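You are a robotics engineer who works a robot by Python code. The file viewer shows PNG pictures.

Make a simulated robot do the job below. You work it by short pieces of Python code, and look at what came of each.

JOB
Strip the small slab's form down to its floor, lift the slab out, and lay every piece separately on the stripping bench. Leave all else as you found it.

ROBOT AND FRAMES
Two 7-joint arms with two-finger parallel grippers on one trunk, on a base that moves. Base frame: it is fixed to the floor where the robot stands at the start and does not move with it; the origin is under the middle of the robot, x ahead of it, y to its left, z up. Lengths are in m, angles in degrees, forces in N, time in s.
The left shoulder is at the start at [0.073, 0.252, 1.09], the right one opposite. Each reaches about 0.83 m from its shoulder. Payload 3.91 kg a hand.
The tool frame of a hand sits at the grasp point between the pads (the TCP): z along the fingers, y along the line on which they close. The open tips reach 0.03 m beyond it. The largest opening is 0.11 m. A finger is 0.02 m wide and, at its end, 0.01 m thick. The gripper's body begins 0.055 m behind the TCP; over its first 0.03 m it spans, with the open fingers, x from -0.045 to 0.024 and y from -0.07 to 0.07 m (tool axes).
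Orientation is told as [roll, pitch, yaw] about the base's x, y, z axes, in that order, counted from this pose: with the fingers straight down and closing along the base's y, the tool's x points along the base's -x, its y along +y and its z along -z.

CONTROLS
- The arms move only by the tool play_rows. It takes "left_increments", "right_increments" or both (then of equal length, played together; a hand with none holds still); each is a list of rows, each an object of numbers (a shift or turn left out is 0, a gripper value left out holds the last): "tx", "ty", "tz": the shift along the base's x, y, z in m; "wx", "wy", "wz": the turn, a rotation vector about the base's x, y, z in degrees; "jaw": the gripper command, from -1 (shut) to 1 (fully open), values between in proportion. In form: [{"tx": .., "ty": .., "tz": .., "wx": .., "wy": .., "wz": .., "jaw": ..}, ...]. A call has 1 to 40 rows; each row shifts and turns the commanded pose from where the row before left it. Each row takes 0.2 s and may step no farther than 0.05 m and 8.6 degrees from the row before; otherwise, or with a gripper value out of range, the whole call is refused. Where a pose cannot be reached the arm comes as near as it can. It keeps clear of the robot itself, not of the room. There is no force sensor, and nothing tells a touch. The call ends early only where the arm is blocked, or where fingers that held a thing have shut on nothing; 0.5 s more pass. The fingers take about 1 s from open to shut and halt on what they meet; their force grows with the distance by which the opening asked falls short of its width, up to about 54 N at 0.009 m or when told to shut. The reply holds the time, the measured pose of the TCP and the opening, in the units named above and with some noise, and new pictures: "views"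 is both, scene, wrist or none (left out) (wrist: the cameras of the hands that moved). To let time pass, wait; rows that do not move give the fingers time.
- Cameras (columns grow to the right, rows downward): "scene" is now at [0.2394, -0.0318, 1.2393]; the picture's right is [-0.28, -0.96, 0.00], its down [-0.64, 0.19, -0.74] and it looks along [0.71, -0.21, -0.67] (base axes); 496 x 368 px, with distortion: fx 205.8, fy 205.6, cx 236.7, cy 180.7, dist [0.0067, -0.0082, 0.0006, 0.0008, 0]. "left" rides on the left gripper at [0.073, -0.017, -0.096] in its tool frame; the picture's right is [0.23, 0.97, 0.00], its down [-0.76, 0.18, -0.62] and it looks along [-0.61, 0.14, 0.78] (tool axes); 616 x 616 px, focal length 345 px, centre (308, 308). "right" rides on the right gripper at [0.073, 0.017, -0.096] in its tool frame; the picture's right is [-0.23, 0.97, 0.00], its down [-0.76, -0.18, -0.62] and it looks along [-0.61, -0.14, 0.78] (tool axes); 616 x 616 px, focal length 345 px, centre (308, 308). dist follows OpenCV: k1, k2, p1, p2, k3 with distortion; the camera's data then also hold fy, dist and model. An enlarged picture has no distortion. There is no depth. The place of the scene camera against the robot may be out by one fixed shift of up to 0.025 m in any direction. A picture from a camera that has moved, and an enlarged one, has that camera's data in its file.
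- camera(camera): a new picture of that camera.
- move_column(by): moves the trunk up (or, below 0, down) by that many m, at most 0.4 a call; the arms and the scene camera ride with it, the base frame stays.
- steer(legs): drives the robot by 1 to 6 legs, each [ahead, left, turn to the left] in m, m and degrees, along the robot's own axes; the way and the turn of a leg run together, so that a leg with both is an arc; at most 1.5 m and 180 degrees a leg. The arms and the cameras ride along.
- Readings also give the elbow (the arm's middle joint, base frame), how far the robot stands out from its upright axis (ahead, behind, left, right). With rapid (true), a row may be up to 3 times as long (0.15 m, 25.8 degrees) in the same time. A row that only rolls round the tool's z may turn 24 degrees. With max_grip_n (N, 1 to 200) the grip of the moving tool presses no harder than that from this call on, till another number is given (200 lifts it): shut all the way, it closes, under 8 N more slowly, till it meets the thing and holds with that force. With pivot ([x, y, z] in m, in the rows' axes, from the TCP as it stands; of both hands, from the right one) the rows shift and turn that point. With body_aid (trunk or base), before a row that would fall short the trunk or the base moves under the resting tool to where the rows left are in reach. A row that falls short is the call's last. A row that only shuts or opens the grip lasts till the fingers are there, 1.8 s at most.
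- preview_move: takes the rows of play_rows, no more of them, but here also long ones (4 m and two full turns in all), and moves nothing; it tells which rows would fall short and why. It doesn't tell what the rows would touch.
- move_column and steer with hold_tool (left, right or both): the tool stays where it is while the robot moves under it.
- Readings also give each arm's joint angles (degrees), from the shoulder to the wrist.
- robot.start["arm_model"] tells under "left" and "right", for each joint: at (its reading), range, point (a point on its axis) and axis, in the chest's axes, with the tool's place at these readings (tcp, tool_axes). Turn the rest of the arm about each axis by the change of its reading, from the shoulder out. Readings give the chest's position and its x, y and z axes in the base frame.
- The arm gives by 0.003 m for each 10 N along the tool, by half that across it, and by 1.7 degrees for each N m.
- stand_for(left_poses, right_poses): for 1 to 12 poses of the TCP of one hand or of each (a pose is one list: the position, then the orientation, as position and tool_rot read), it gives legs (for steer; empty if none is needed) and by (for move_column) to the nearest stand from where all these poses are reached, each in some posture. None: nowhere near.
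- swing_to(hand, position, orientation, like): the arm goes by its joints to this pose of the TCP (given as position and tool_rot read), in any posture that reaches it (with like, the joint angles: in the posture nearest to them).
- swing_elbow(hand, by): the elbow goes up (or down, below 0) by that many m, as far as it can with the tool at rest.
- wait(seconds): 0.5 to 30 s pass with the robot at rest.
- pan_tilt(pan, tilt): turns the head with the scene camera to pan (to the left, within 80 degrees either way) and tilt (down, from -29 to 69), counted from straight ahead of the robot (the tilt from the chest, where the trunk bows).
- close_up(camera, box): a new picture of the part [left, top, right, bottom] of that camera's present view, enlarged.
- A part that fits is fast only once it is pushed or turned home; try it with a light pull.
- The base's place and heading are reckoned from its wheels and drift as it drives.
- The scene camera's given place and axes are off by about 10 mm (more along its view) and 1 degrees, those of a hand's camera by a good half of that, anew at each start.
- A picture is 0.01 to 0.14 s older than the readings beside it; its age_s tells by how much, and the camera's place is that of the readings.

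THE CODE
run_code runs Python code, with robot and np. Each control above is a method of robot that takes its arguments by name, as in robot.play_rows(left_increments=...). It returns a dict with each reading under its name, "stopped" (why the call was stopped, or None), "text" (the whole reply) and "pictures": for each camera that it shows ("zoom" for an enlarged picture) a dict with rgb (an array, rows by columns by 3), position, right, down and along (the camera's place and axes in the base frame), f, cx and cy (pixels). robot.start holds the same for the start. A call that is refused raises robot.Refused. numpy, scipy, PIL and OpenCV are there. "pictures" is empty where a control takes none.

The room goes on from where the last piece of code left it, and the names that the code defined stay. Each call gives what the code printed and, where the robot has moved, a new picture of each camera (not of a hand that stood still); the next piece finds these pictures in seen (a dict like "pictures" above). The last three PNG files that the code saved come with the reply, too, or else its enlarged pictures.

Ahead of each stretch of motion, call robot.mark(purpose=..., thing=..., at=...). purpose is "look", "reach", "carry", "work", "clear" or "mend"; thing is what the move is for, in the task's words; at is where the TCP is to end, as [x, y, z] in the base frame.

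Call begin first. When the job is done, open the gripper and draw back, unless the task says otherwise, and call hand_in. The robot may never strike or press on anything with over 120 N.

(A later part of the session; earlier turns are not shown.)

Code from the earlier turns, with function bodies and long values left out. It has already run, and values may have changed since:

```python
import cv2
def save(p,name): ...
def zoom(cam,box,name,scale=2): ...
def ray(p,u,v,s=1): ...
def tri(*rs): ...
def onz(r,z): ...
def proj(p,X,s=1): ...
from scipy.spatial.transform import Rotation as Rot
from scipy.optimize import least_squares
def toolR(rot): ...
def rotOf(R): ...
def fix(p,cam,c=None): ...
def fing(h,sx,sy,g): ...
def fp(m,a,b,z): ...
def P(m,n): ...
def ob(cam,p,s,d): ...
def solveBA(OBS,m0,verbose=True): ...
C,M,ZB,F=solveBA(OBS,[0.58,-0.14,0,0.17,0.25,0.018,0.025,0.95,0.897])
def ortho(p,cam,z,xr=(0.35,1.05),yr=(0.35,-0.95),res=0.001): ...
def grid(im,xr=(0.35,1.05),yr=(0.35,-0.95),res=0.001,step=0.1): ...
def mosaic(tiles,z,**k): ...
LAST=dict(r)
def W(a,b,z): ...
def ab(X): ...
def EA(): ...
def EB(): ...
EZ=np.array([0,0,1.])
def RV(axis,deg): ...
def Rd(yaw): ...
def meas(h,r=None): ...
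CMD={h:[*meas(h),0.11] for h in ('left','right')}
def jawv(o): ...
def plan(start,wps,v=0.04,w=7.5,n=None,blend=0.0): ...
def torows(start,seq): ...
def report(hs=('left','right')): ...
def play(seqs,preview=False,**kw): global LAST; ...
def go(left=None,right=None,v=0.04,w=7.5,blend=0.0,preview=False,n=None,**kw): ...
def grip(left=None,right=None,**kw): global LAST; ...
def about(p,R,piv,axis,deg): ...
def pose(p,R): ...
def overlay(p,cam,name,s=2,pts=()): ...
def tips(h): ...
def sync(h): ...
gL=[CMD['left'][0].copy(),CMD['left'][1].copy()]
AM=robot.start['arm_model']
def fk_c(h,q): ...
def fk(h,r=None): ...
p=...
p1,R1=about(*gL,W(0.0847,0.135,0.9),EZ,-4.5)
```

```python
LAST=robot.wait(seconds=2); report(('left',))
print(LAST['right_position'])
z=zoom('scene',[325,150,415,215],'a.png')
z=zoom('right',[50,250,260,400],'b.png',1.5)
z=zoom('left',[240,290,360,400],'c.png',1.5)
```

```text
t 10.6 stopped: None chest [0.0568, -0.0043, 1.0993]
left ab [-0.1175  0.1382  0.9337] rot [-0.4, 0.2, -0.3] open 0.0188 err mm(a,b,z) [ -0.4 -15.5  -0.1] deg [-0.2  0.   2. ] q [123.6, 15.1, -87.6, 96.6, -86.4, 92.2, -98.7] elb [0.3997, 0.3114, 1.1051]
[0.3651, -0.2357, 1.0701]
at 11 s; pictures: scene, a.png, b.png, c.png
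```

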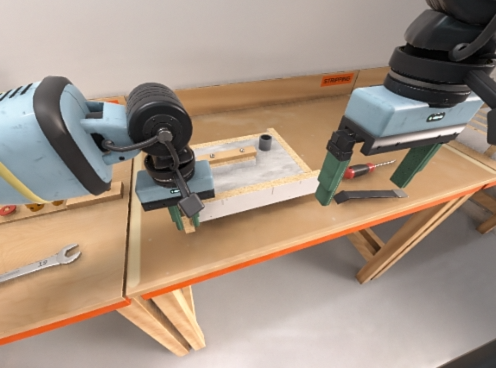

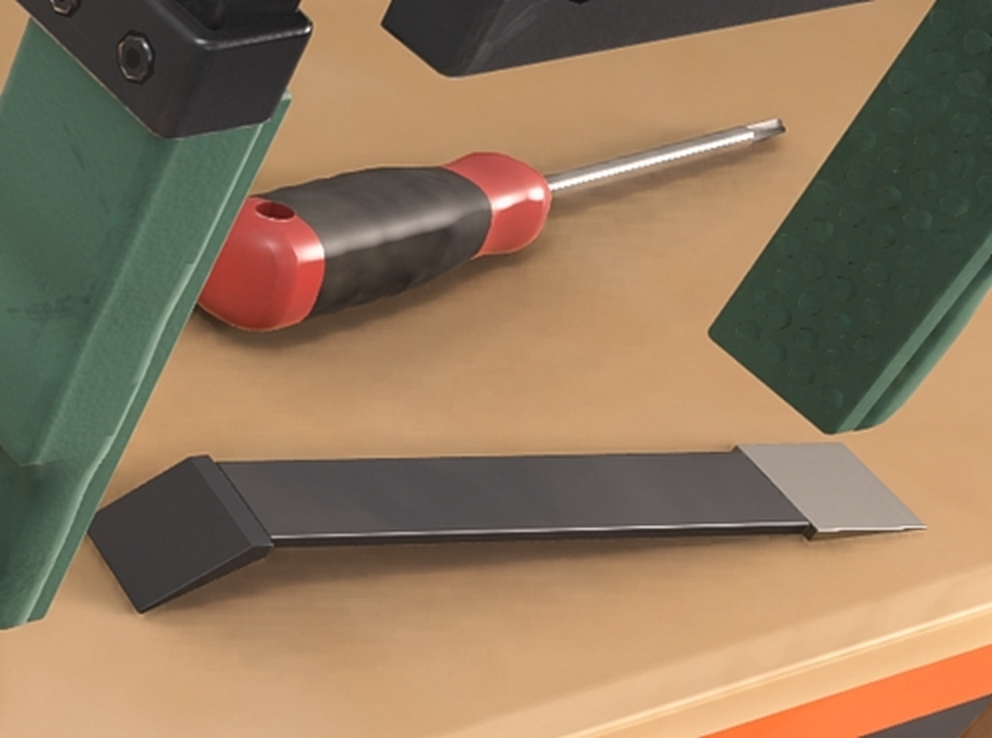

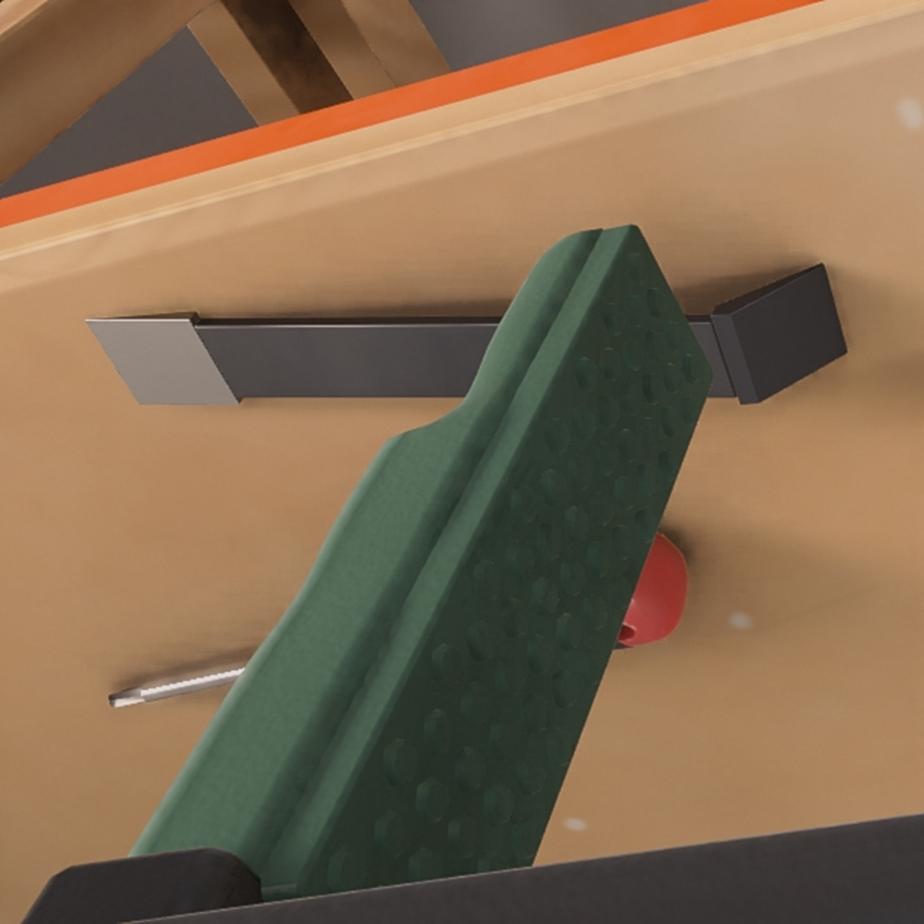

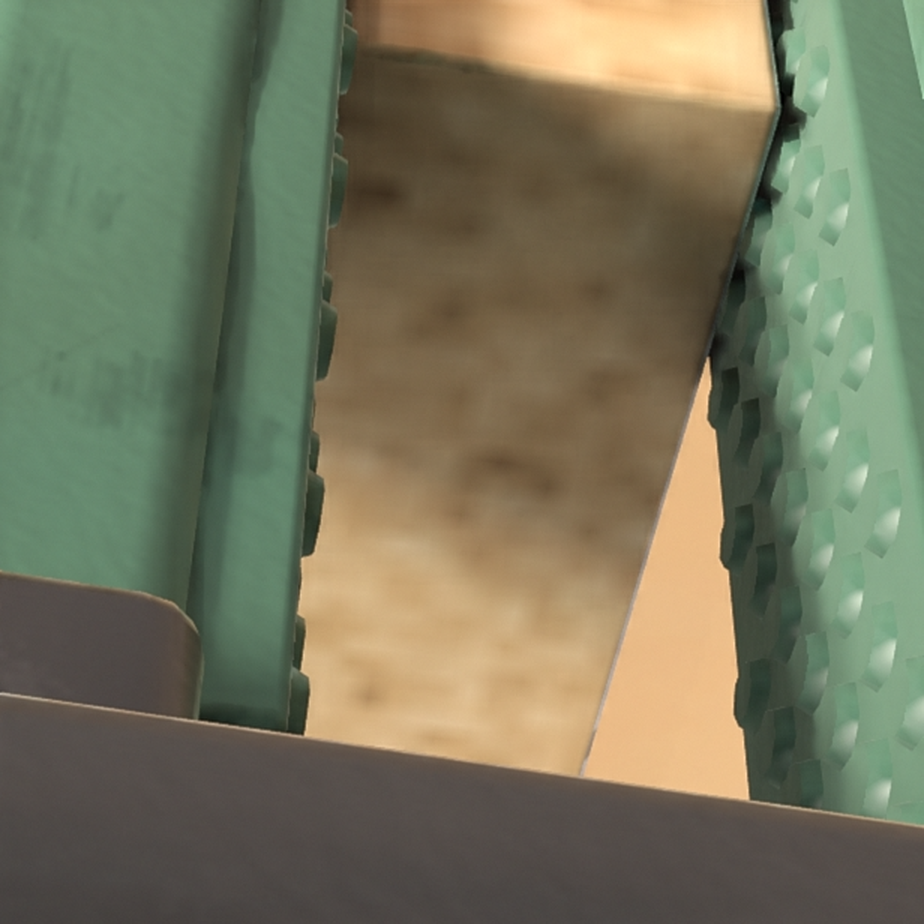

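```python
robot.mark(purpose='work',thing='left side board of the form',at=(gL[0]+[0,0,0.012]).tolist())
r=go(left=[(gL[0]+0.001*EB(),gL[1]),(gL[0]+0.001*EB()+[0,0,0.012],)],n=8)
overlay(robot.camera(camera='left')['pictures']['left'],'left','a.png',pts=tips('left'))
overlay(robot.close_up(camera='scene',box=[150,110,330,245])['pictures']['zoom'],'scene','b.png')
```

```text
t 12.5 stopped: None chest [0.0571, -0.0006, 1.099]
left ab [-0.1178  0.1378  0.9339] rot [0.0, 0.3, 2.1] open 0.0186 err mm(a,b,z) [  0.1  -1.  -11.9] deg [ 0.2   0.11 -0.1 ] q [123.7, 14.2, -87.6, 96.0, -86.4, 92.8, -95.9] elb [0.4006, 0.3059, 1.1068]
at 13 s; pictures: scene, right, a.png, b.png
```

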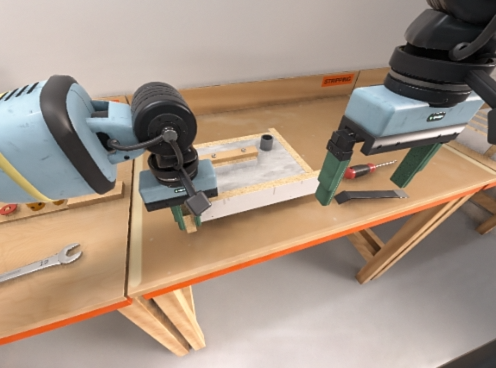

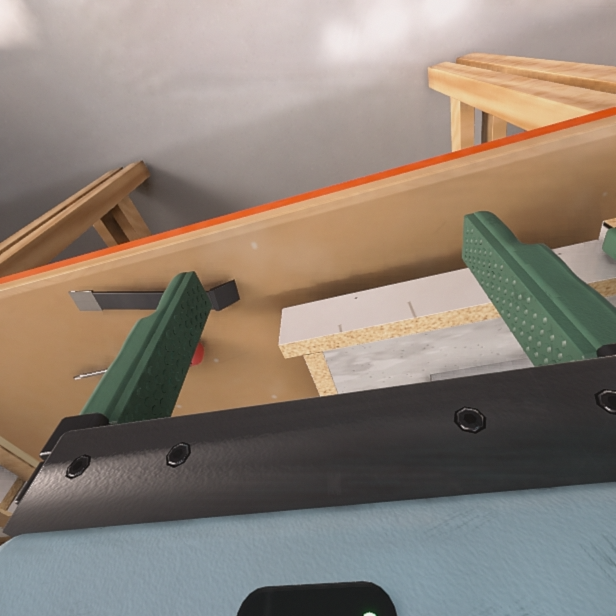

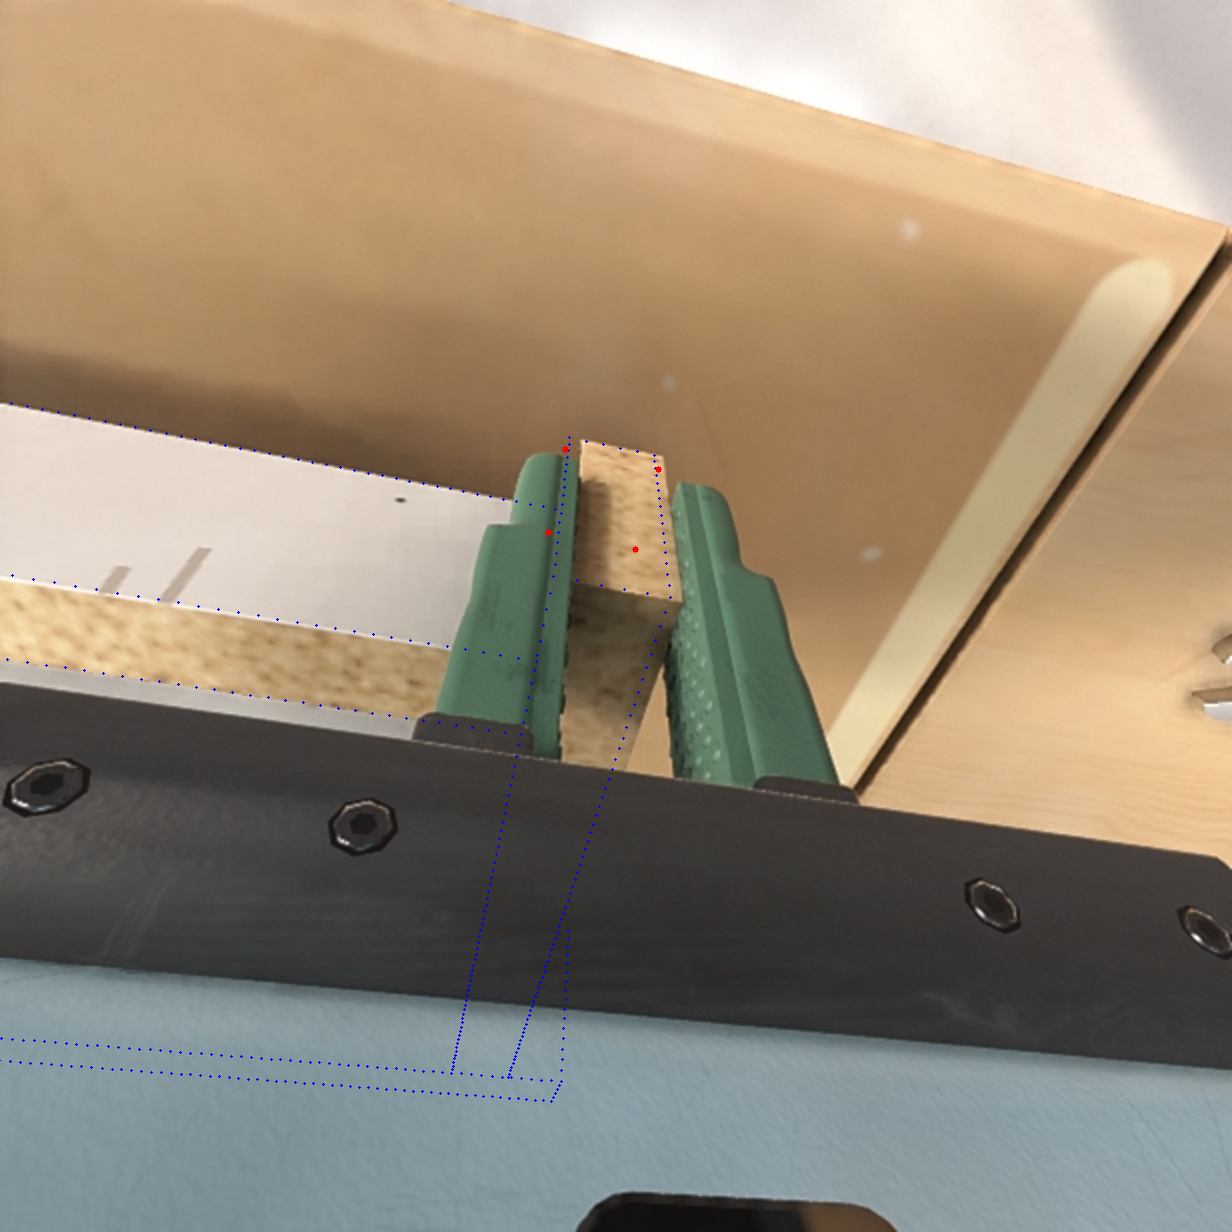

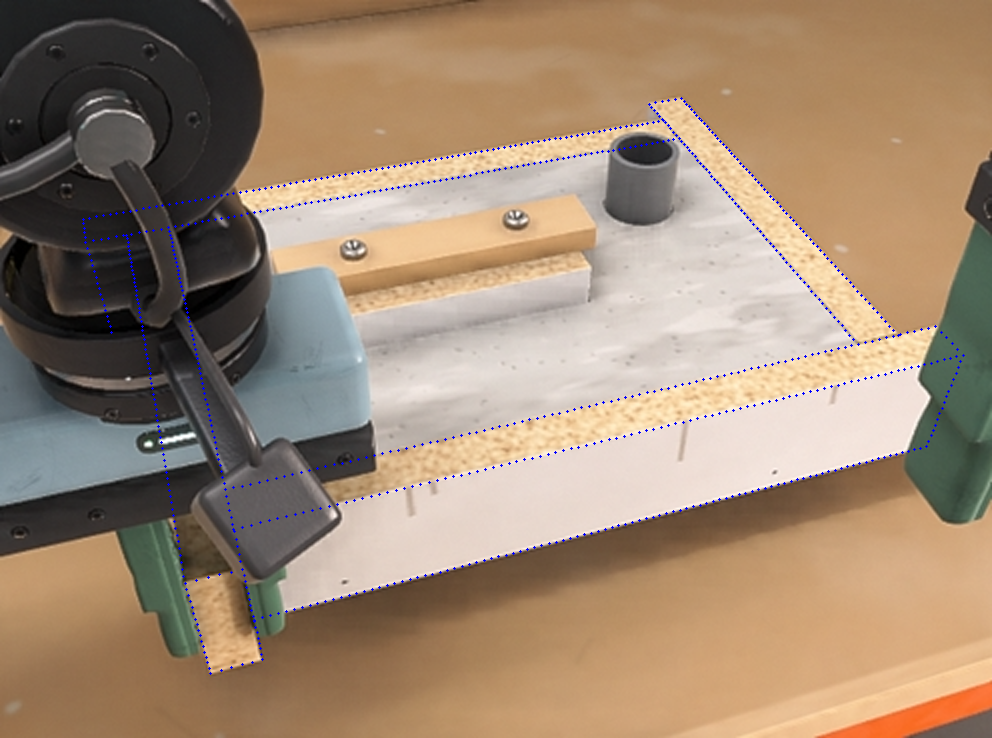

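```python
pP=np.array([0.636,-0.211,0.973])
robot.mark(purpose='reach',thing='pipe core of the form',at=pP.tolist())
r=go(left=[(gL[0],gL[1])],right=[(pP+[0,0,0.045],Rd(0),0.052)],views='wrist')
r1=r['pictures']['right']
ring=lambda c,rad,z:[np.array([c[0]+rad*np.cos(t),c[1]+rad*np.sin(t),z]) for t in np.linspace(0,2*np.pi,12,endpoint=False)]
overlay(robot.camera(camera='right')['pictures']['right'],'right','a.png',pts=tips('right')+ring(pP,0.016,0.969)+ring(pP,0.016,0.9385))
```

```text
t 14.8 stopped: None chest [0.0548, -0.0015, 1.1008]
left ab [-0.1178  0.1378  0.9339] rot [0.0, 0.2, 2.2] open 0.0186 err mm(a,b,z) [ 0.1 -0.   0.1] deg [ 0.2   0.01 -0.  ] q [123.4, 14.2, -87.7, 95.7, -86.6, 92.8, -96.1] elb [0.404, 0.3053, 1.1069]
right ab [-0.011 -0.088  1.026] rot [0.0, 0.1, 1.9] open 0.0597 err mm(a,b,z) [-44.8  -3.9   8. ] deg [-0.    0.1  -0.62] q [-47.5, 146.7, 92.6, 77.7, -82.0, 101.2, -136.5] elb [0.3586, -0.4091, 1.1531]
at 15 s; pictures: scene, right, a.png
```

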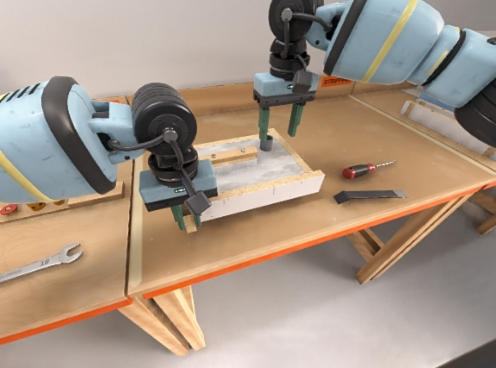

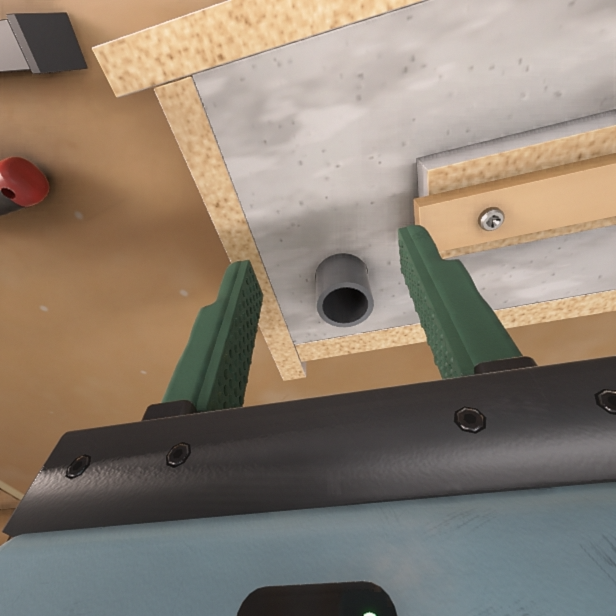

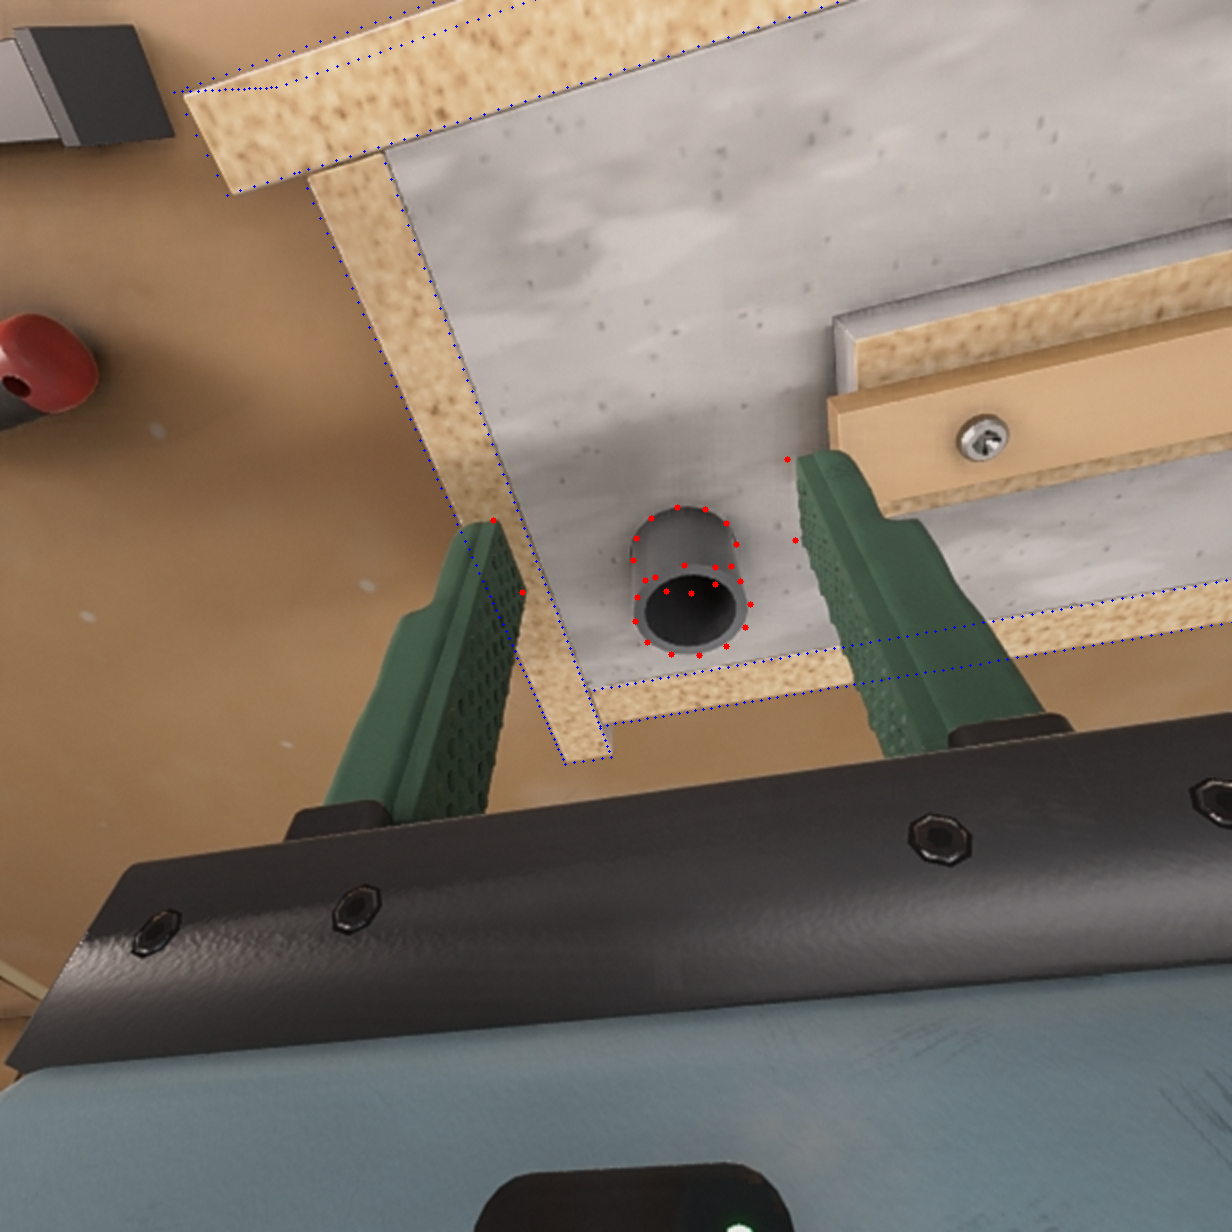

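```python
print(LAST['text']); print([k for k in LAST])
sync('right'); CMD['right'][2]=LAST['right_opening']
go(right=[(pP+[0,0,0.04],Rd(0),0.052),(pP,),(pP+[0,0,0.06],)],preview=True)
def ik(h,p,R,q0,chest=None,A=None):
    chest=np.array(LAST['chest position']) if chest is None else np.array(chest); A=np.array(LAST['chest axes']).T if A is None else A
    rg=np.array(AM[h]['range'])
    def f(q):
        pp,RR,_=fk_c(h,q); return np.r_[(A@pp+chest-p)*1000,Rot.from_matrix(A@RR@R.T).as_rotvec(degrees=True)*2,(q-q0)*0.003]
    s=least_squares(f,np.clip(q0,rg[:,0]+1,rg[:,1]-1),bounds=(rg[:,0],rg[:,1]),max_nfev=60)
    return s.x.round(0),np.linalg.norm(s.fun[:6]).round(1),(A@fk_c(h,s.x)[2][3]+chest).round(3)
print(ik('right',pP,Rd(0),np.array(LAST['right_joint angles'])))
print(ik('right',pP,Rd(0),np.array([123,14,-87,95,-86,92,-96.])))
print(ik('right',pP,Rd(0),np.array([123,14,87,95,86,92,96.])))
```

```text
clock: 14.8
left_position: [0.4747, 0.004, 0.9339]
left_tool_rot: [0.0, 0.2, 2.2]
left_opening: 0.0186
left_joint angles: [123.4, 14.2, -87.7, 95.7, -86.6, 92.8, -96.1]
left_elbow: [0.404, 0.3053, 1.1069]
right_position: [0.5914, -0.2169, 1.026]
right_tool_rot: [0.0, 0.1, 1.9]
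right_opening: 0.0597
right_joint angles: [-47.5, 146.7, 92.6, 77.7, -82.0, 101.2, -136.5]
right_elbow: [0.3586, -0.4091, 1.1531]
right hand out of reach, approached as far as the arm can: row 7 (row 7: joint 2 at its end (1 is at the shoulder); short by 0.004 m and 0.0 degrees)
left joints allow a turn about the tool's z of: [70.0, -270.0]
right joints allow a turn about the tool's z of: [310.0, -30.0]
trunk travel left (down, up): [-0.354, 0.161]
robot x, y, heading: [0.001, -0.0014, 0.1]
stands out: [0.645, 0.305, 0.36, 0.48]
chest position: [0.0548, -0.0015, 1.1008]
chest axes: [[0.8619, 0.0001, -0.5071], [0.0001, 1.0, 0.0004], [0.5071, -0.0004, 0.8619]]
head pan, tilt: [-16.0, 42.1]
['stopped', 'text', 'clock', 'left_position', 'left_tool_rot', 'left_opening', 'left_joint angles', 'left_elbow', 'right_position', 'right_tool_rot', 'right_opening', 'right_joint angles', 'right_elbow', 'right hand out of reach, approached as far as the arm can', "left joints allow a turn about the tool's z of", "right joints allow a turn about the tool's z of", 'trunk travel left (down, up)', 'robot x, y, heading', 'stands out', 'chest position', 'chest axes', 'head pan, tilt', 'pictures']
right hand would fall short: row 1, 2, 3, 5, 6 (row 1: joint 2 at its end (1 is at the shoulder); short by 0.011 m and 0.0 degrees; another posture of the arm reaches the last pose; with body_aid the robot looks for a place from which the rows are in reach)
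(array([ -52.,  147.,   90.,   75.,  -86.,   89., -141.]), np.float64(15.1), array([ 0.365, -0.41 ,  1.129]))
(array([ 126.,   27.,  -87.,   66.,  -87.,   97., -144.]), np.float64(0.0), array([ 0.38 , -0.379,  1.124]))
(array([154., -23., 147.,  65.,  42.,  71., 159.]), np.float64(0.7), array([ 0.347, -0.139,  1.241]))
at 15 s; pictures: scene
```

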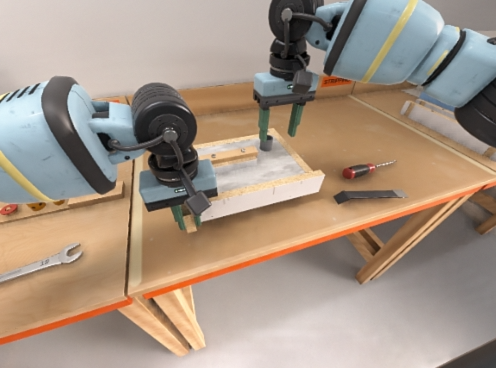

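```python
robot.mark(purpose='reach',thing='pipe core of the form',at=pP.tolist())
LAST=robot.steer(legs=[[0.12,0,0]],hold_tool='both')
print(LAST['text']); report()
```

```text
clock: 17.8
left_position: [0.4744, 0.0065, 0.934]
left_tool_rot: [0.0, 0.2, 2.4]
left_opening: 0.0186
left_joint angles: [124.4, 15.2, -87.2, 119.3, -84.6, 91.4, -73.3]
left_elbow: [0.5205, 0.3105, 1.1141]
right_position: [0.5944, -0.2159, 1.0257]
right_tool_rot: [-0.2, 0.0, 2.1]
right_opening: 0.0597
right_joint angles: [-45.5, 133.4, 94.4, 108.9, -76.0, 100.6, -118.1]
right_elbow: [0.4378, -0.4737, 1.154]
trunk travel left (down, up): [-0.354, 0.16]
robot x, y, heading: [0.1208, 0.0034, 0.1]
stands out: [0.523, 0.305, 0.37, 0.541]
chest position: [0.1759, -0.0001, 1.1006]
chest axes: [[0.8619, 0.001, -0.5071], [-0.0009, 1.0, 0.0004], [0.5071, 0.0002, 0.8619]]
head pan, tilt: [-16.0, 42.1]
t 17.8 stopped: None chest [0.1759, -0.0001, 1.1006]
left ab [-0.118   0.1403  0.934 ] rot [0.0, 0.2, 2.4] open 0.0186 err mm(a,b,z) [-0.1  2.5  0.2] deg [0.2  0.01 0.2 ] q [124.4, 15.2, -87.2, 119.3, -84.6, 91.4, -73.3] elb [0.5205, 0.3105, 1.1141]
right ab [-0.0079 -0.0871  1.0257] rot [-0.2, 0.0, 2.1] open 0.0597 err mm(a,b,z) [ 3.   0.9 -0.3] deg [-0.2  -0.11  0.2 ] q [-45.5, 133.4, 94.4, 108.9, -76.0, 100.6, -118.1] elb [0.4378, -0.4737, 1.154]
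at 18 s; pictures: scene
```

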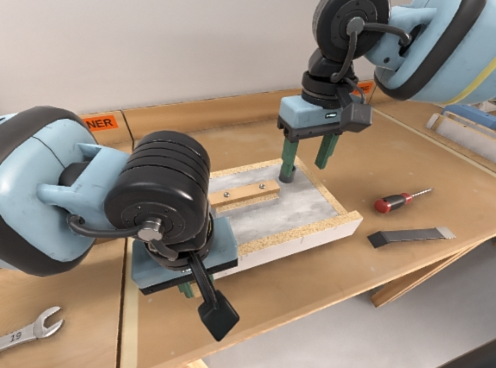

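```python
r2=robot.camera(camera='right')['pictures']['right']
def register(pa,cama,pb,camb,z,poly,res=0.0004):
    poly=np.array(poly); k=dict(xr=(poly[:,0].min()-0.02,poly[:,0].max()+0.02),yr=(poly[:,1].max()+0.02,poly[:,1].min()-0.02),res=res)
    A=cv2.cvtColor(ortho(pa,cama,z,**k),cv2.COLOR_RGB2GRAY).astype('f4'); B=cv2.cvtColor(ortho(pb,camb,z,**k),cv2.COLOR_RGB2GRAY).astype('f4')
    px=lambda X:np.array([(k['yr'][0]-X[1])/res,(k['xr'][1]-X[0])/res])
    m=np.zeros(A.shape,'u1'); cv2.fillPoly(m,[np.array([px(X) for X in poly]).astype('i4')],255)
    Wm=np.eye(2,3,dtype='f4')
    for g in (21,5): cc,Wm=cv2.findTransformECC(A,B,Wm,cv2.MOTION_EUCLIDEAN,(3,200,1e-7),m,g)
    c=Wm@np.r_[px(M[:2]),1]; new=np.array([k['xr'][1]-c[1]*res,k['yr'][0]-c[0]*res]); dy=-np.arctan2(Wm[1,0],Wm[0,0])
    print('cc',cc,'shift mm',((new-M[:2])*1000).round(1),'dyaw',np.degrees(dy)); return np.r_[new,M[2]+dy]
new=register(r1,'right',r2,'right',0.9385,[W(-0.1,-0.16,0),W(-0.09,-0.07,0),W(-0.04,-0.05,0),W(-0.03,-0.16,0)])
M0=M.copy(); M[:3]=new
overlay(r2,'right','a.png')
overlay(robot.camera(camera='left')['pictures']['left'],'left','b.png',pts=tips('left'))
```

```text
cc 0.9778889694939503 shift mm [-1.1  2.6] dyaw 0.09511466
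at 18 s; pictures: a.png, b.png
```

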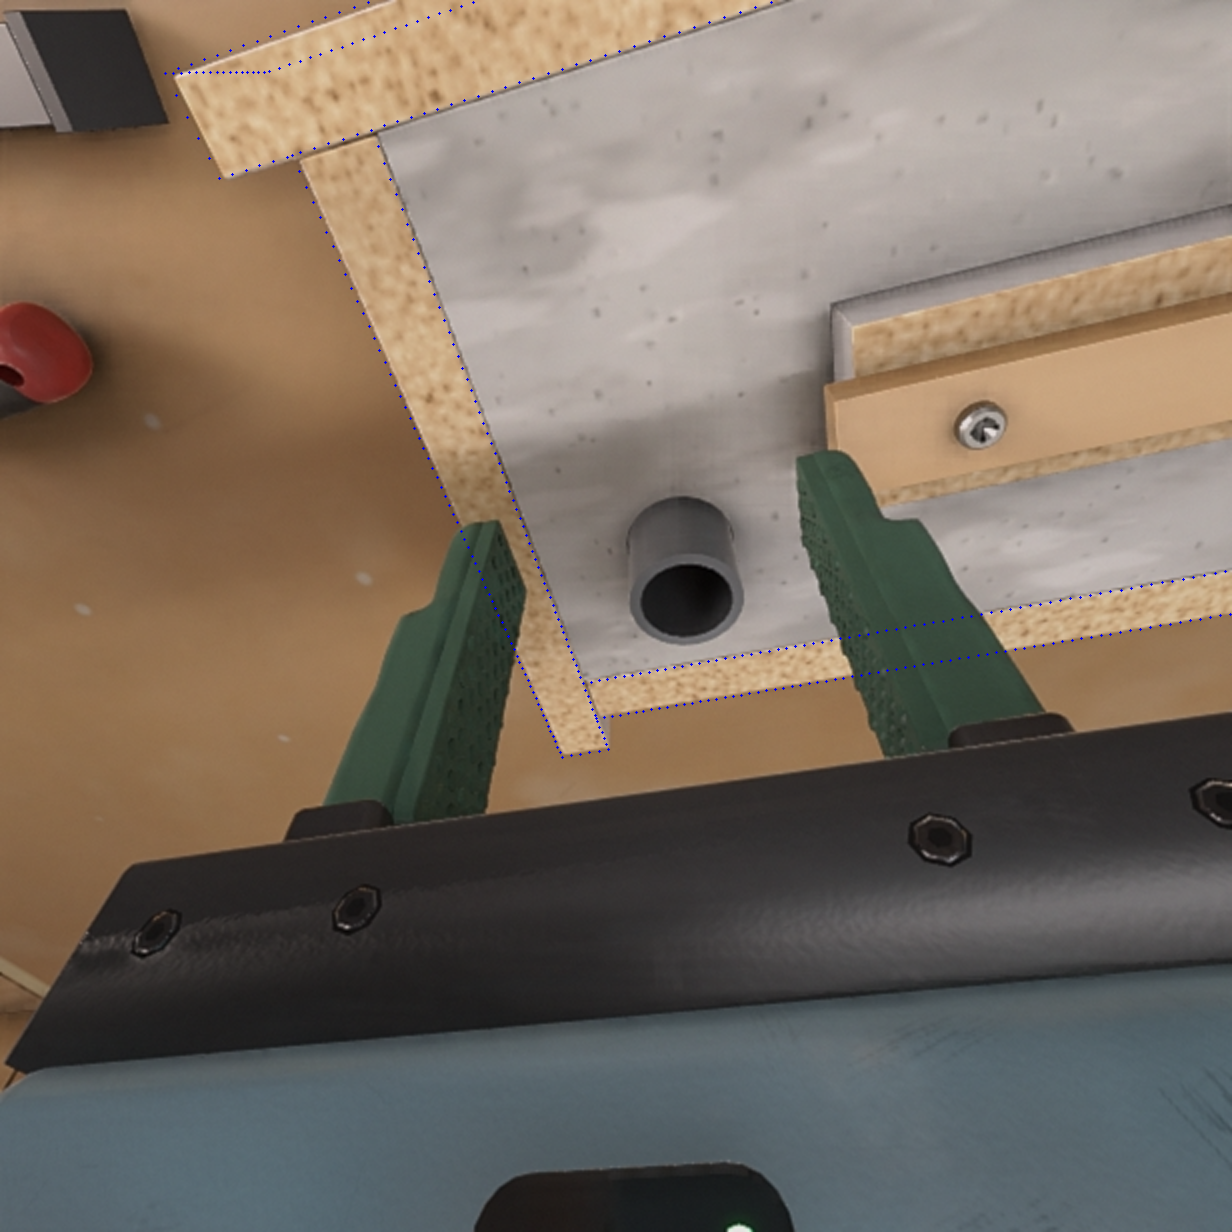

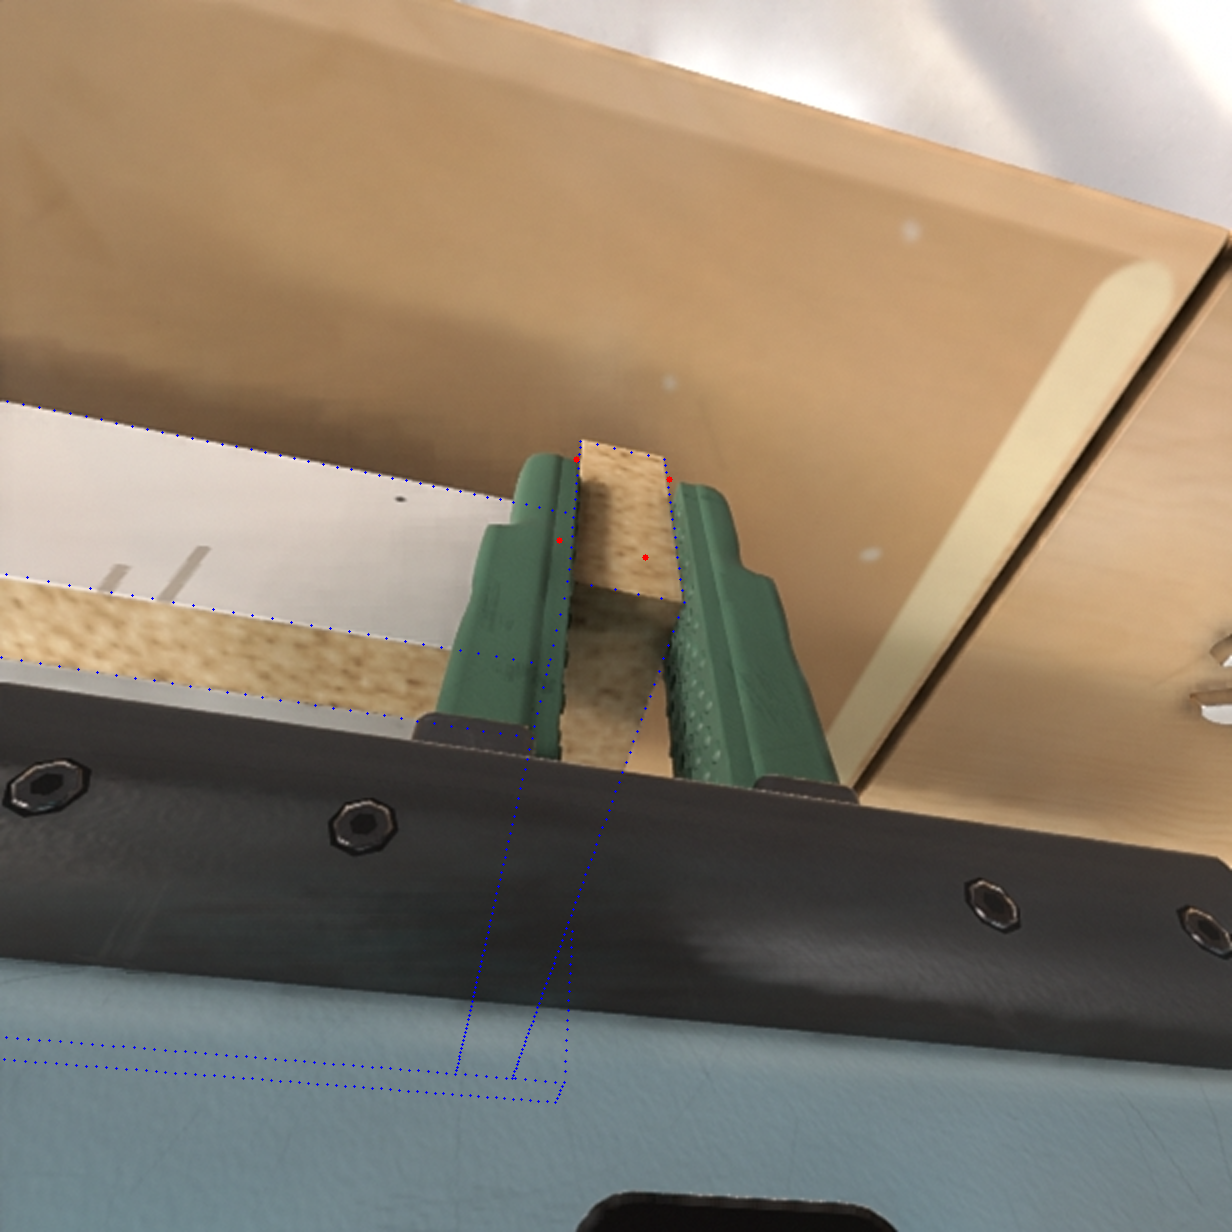

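```python
KEYS=set(robot.start)
def play(seqs,preview=False,**kw):
    global LAST
    args={h+'_increments':torows(CMD[h],s) for h,s in seqs.items()}
    r=robot.preview_move(**args)
    if preview: print(r['text']); return r
    if 'every row is in reach' not in r['text'] and 'body_aid' not in kw: raise RuntimeError(r['text'])
    r=robot.play_rows(**args,**kw); LAST=r
    for h,s in seqs.items(): CMD[h]=list(s[-1])
    report(tuple(seqs))
    ex={k:v for k,v in r.items() if k not in KEYS and 'allow a turn' not in k}
    if ex: print(ex)
    if r['stopped'] or any('reach' in k for k in ex): print(r['text']); raise RuntimeError('stopped')
    return r
sync('left'); sync('right'); gL=[CMD['left'][0].copy(),CMD['left'][1].copy()]
pP=W(0.0335,-0.085,0.973)
robot.mark(purpose='reach',thing='pipe core of the form',at=pP.tolist())
go(right=[(pP+[0,0,0.04],Rd(0),0.05),(pP,)],v=0.025,blend=0.5)
grip(right=0)
gP=[CMD['right'][0].copy(),CMD['right'][1].copy()]
robot.mark(purpose='work',thing='pipe core of the form',at=(pP+[0,0,0.014]).tolist())
go(right=[(pP+[0,0,0.014],Rd(-12))],n=6)
overlay(robot.camera(camera='right')['pictures']['right'],'right','a.png',pts=tips('right'))
z=zoom('scene',[240,130,340,205],'b.png')
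```

```text
t 19.3 stopped: None chest [0.1757, 0.0002, 1.101]
right ab [ 0.0333 -0.0835  0.9734] rot [-0.1, 0.0, 2.6] open 0.0498 err mm(a,b,z) [-0.2  1.5  0.4] deg [-0.1  -0.   -0.02] q [-45.7, 137.2, 84.2, 102.1, -79.4, 91.5, -123.6] elb [0.4496, -0.4569, 1.1491]
t 20.1 stopped: None chest [0.1756, -0.0004, 1.101]
right ab [ 0.0325 -0.0869  0.9742] rot [-0.2, 0.0, 2.3] open 0.0306 err mm(a,b,z) [-1.  -1.9  1.2] deg [-0.2  -0.01 -0.32] q [-45.7, 136.9, 84.1, 102.0, -79.5, 91.7, -123.7] elb [0.4478, -0.4561, 1.1515]
t 21.7 stopped: None chest [0.1758, -0.0001, 1.101]
right ab [ 0.0326 -0.086   0.9872] rot [-0.1, -0.3, -9.4] open 0.0305 err mm(a,b,z) [-0.9 -1.   0.2] deg [-0.15 -0.28 -0.02] q [-44.5, 137.1, 84.7, 101.7, -78.5, 92.8, -112.1] elb [0.4484, -0.4543, 1.1537]
at 22 s; pictures: scene, right, a.png, b.png
```

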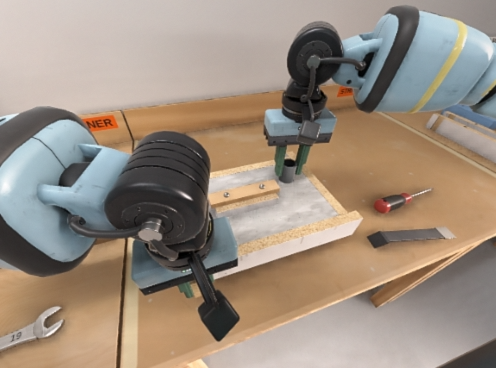

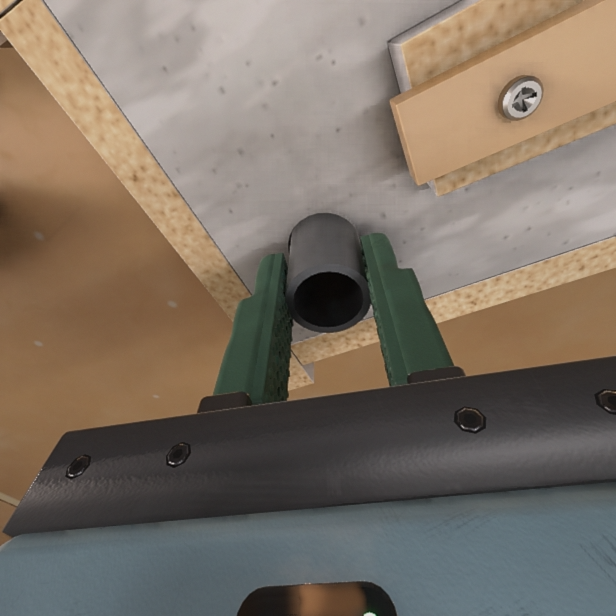

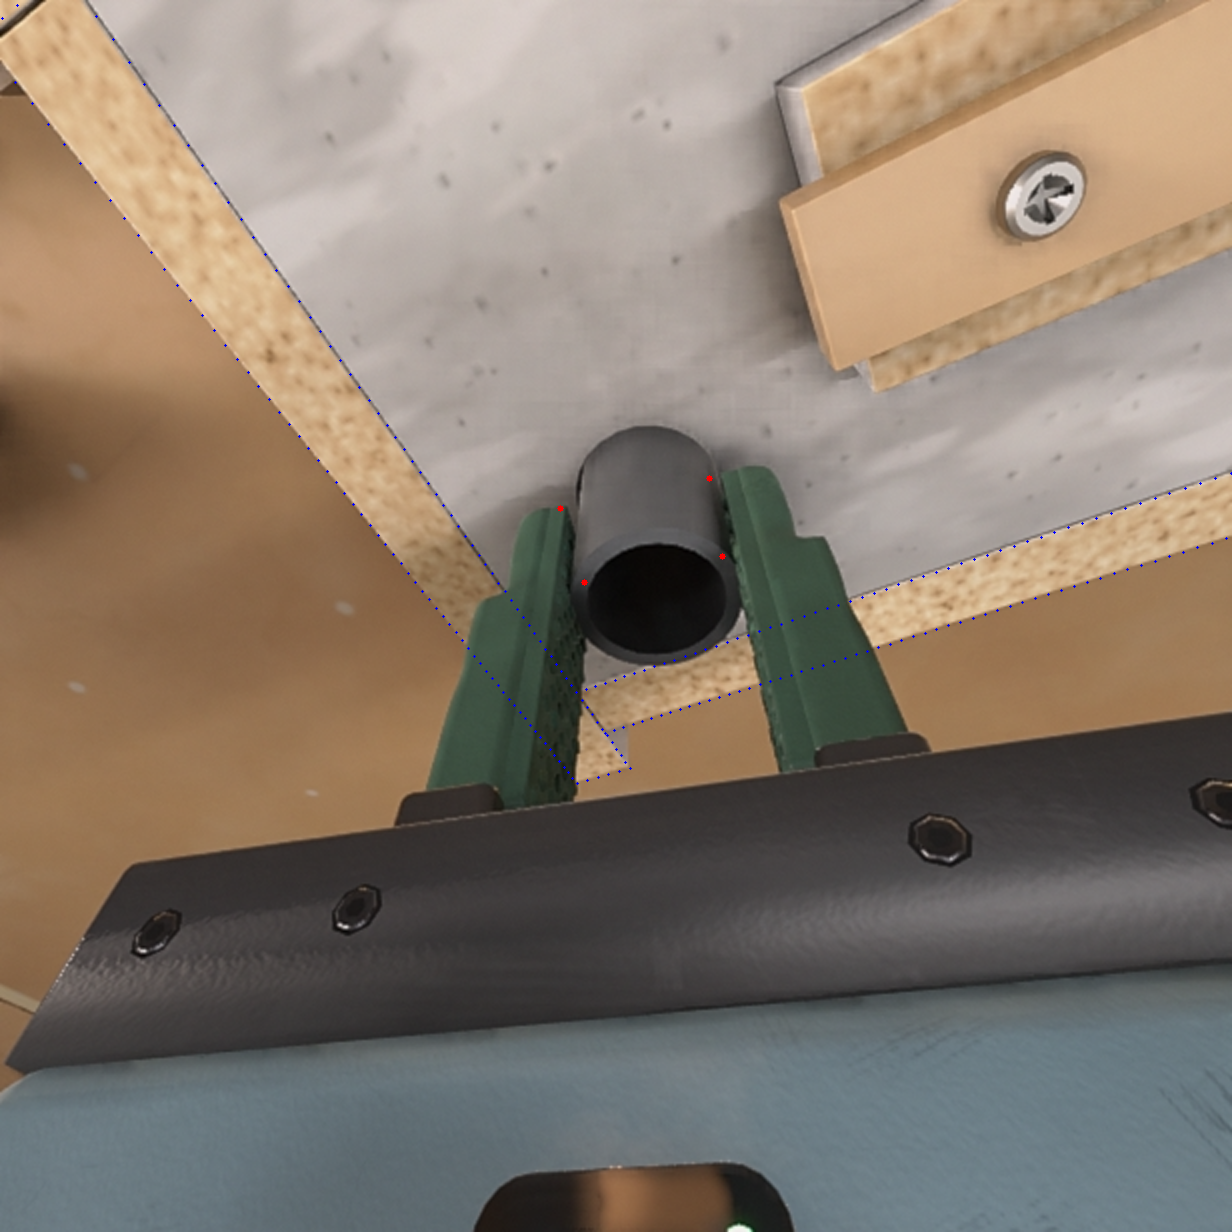

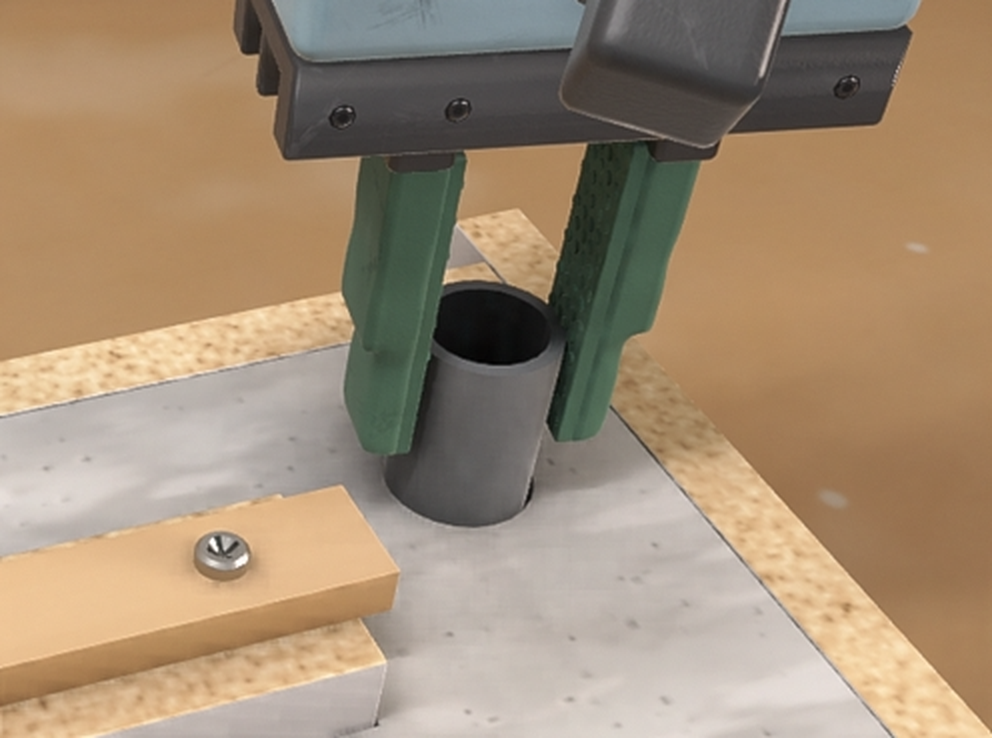

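```python
qP=np.array([0.50,-0.65,0.92])
robot.mark(purpose='carry',thing='pipe core of the form',at=[0.50,-0.65,0.92])
go(right=[(pP+[0,0,0.075],),(qP+[0,0,0.06],)],v=0.038,blend=0.5)
sc=robot.close_up(camera='scene',box=[380,140,496,240])['pictures']['zoom']
p,R=meas('right')
overlay(sc,'scene','a.png',pts=tips('right')+ring(p,0.016,p[2]-0.0045)+ring(p,0.016,p[2]-0.0705))
overlay(robot.camera(camera='right')['pictures']['right'],'right','b.png',pts=tips('right')+ring(p,0.016,p[2]-0.0045)+ring(p,0.016,p[2]-0.0705))
```

```text
Traceback (most recent call last):
  File "code23", line 4, in <module>
    go(right=[(pP+[0,0,0.075],),(qP+[0,0,0.06],)],v=0.038,blend=0.5)
    ~~^^^^^^^^^^^^^^^^^^^^^^^^^^^^^^^^^^^^^^^^^^^^^^^^^^^^^^^^^^^^^^
  File "code10", line 57, in go
    return play({h:plan(CMD[h],x,v,w,N,blend) for h,x in d.items()},preview,**kw)
  File "code22", line 8, in play
    if 'every row is in reach' not in r['text'] and 'body_aid' not in kw: raise RuntimeError(r['text'])
                                                                          ^^^^^^^^^^^^^^^^^^^^^^^^^^^^^
RuntimeError: right hand would fall short: row 15, 16 (row 15: joint 7 at its end (1 is at the shoulder); short by 0.01 m and 0.0 degrees; another posture of the arm reaches the last pose; with body_aid the robot looks for a place from which the rows are in reach)
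at 22 s; pictures: scene
```

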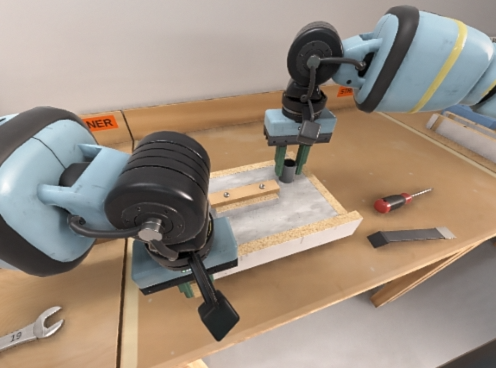

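```python
go(right=[(pP+[0,0,0.075],),(qP+[0,0,0.06],Rd(-50))],v=0.038,blend=0.5)
sc=robot.close_up(camera='scene',box=[380,140,496,240])['pictures']['zoom']
p,R=meas('right')
overlay(sc,'scene','a.png',pts=tips('right')+ring(p,0.016,p[2]-0.0045)+ring(p,0.016,p[2]-0.0705))
overlay(robot.camera(camera='right')['pictures']['right'],'right','b.png',pts=tips('right')+ring(p,0.016,p[2]-0.0045)+ring(p,0.016,p[2]-0.0705))
```

```text
t 25.3 stopped: None chest [0.1761, -0.0004, 1.0999]
right ab [-0.1225 -0.5172  0.979 ] rot [0.0, -0.1, -47.3] open 0.0305 err mm(a,b,z) [-1.3  1.9 -1. ] deg [-0.07 -0.07  0.08] q [-30.6, 87.0, 76.9, 86.7, -92.6, 105.6, -139.1] elb [0.2073, -0.5849, 1.0902]
at 25 s; pictures: scene, right, a.png, b.png
```

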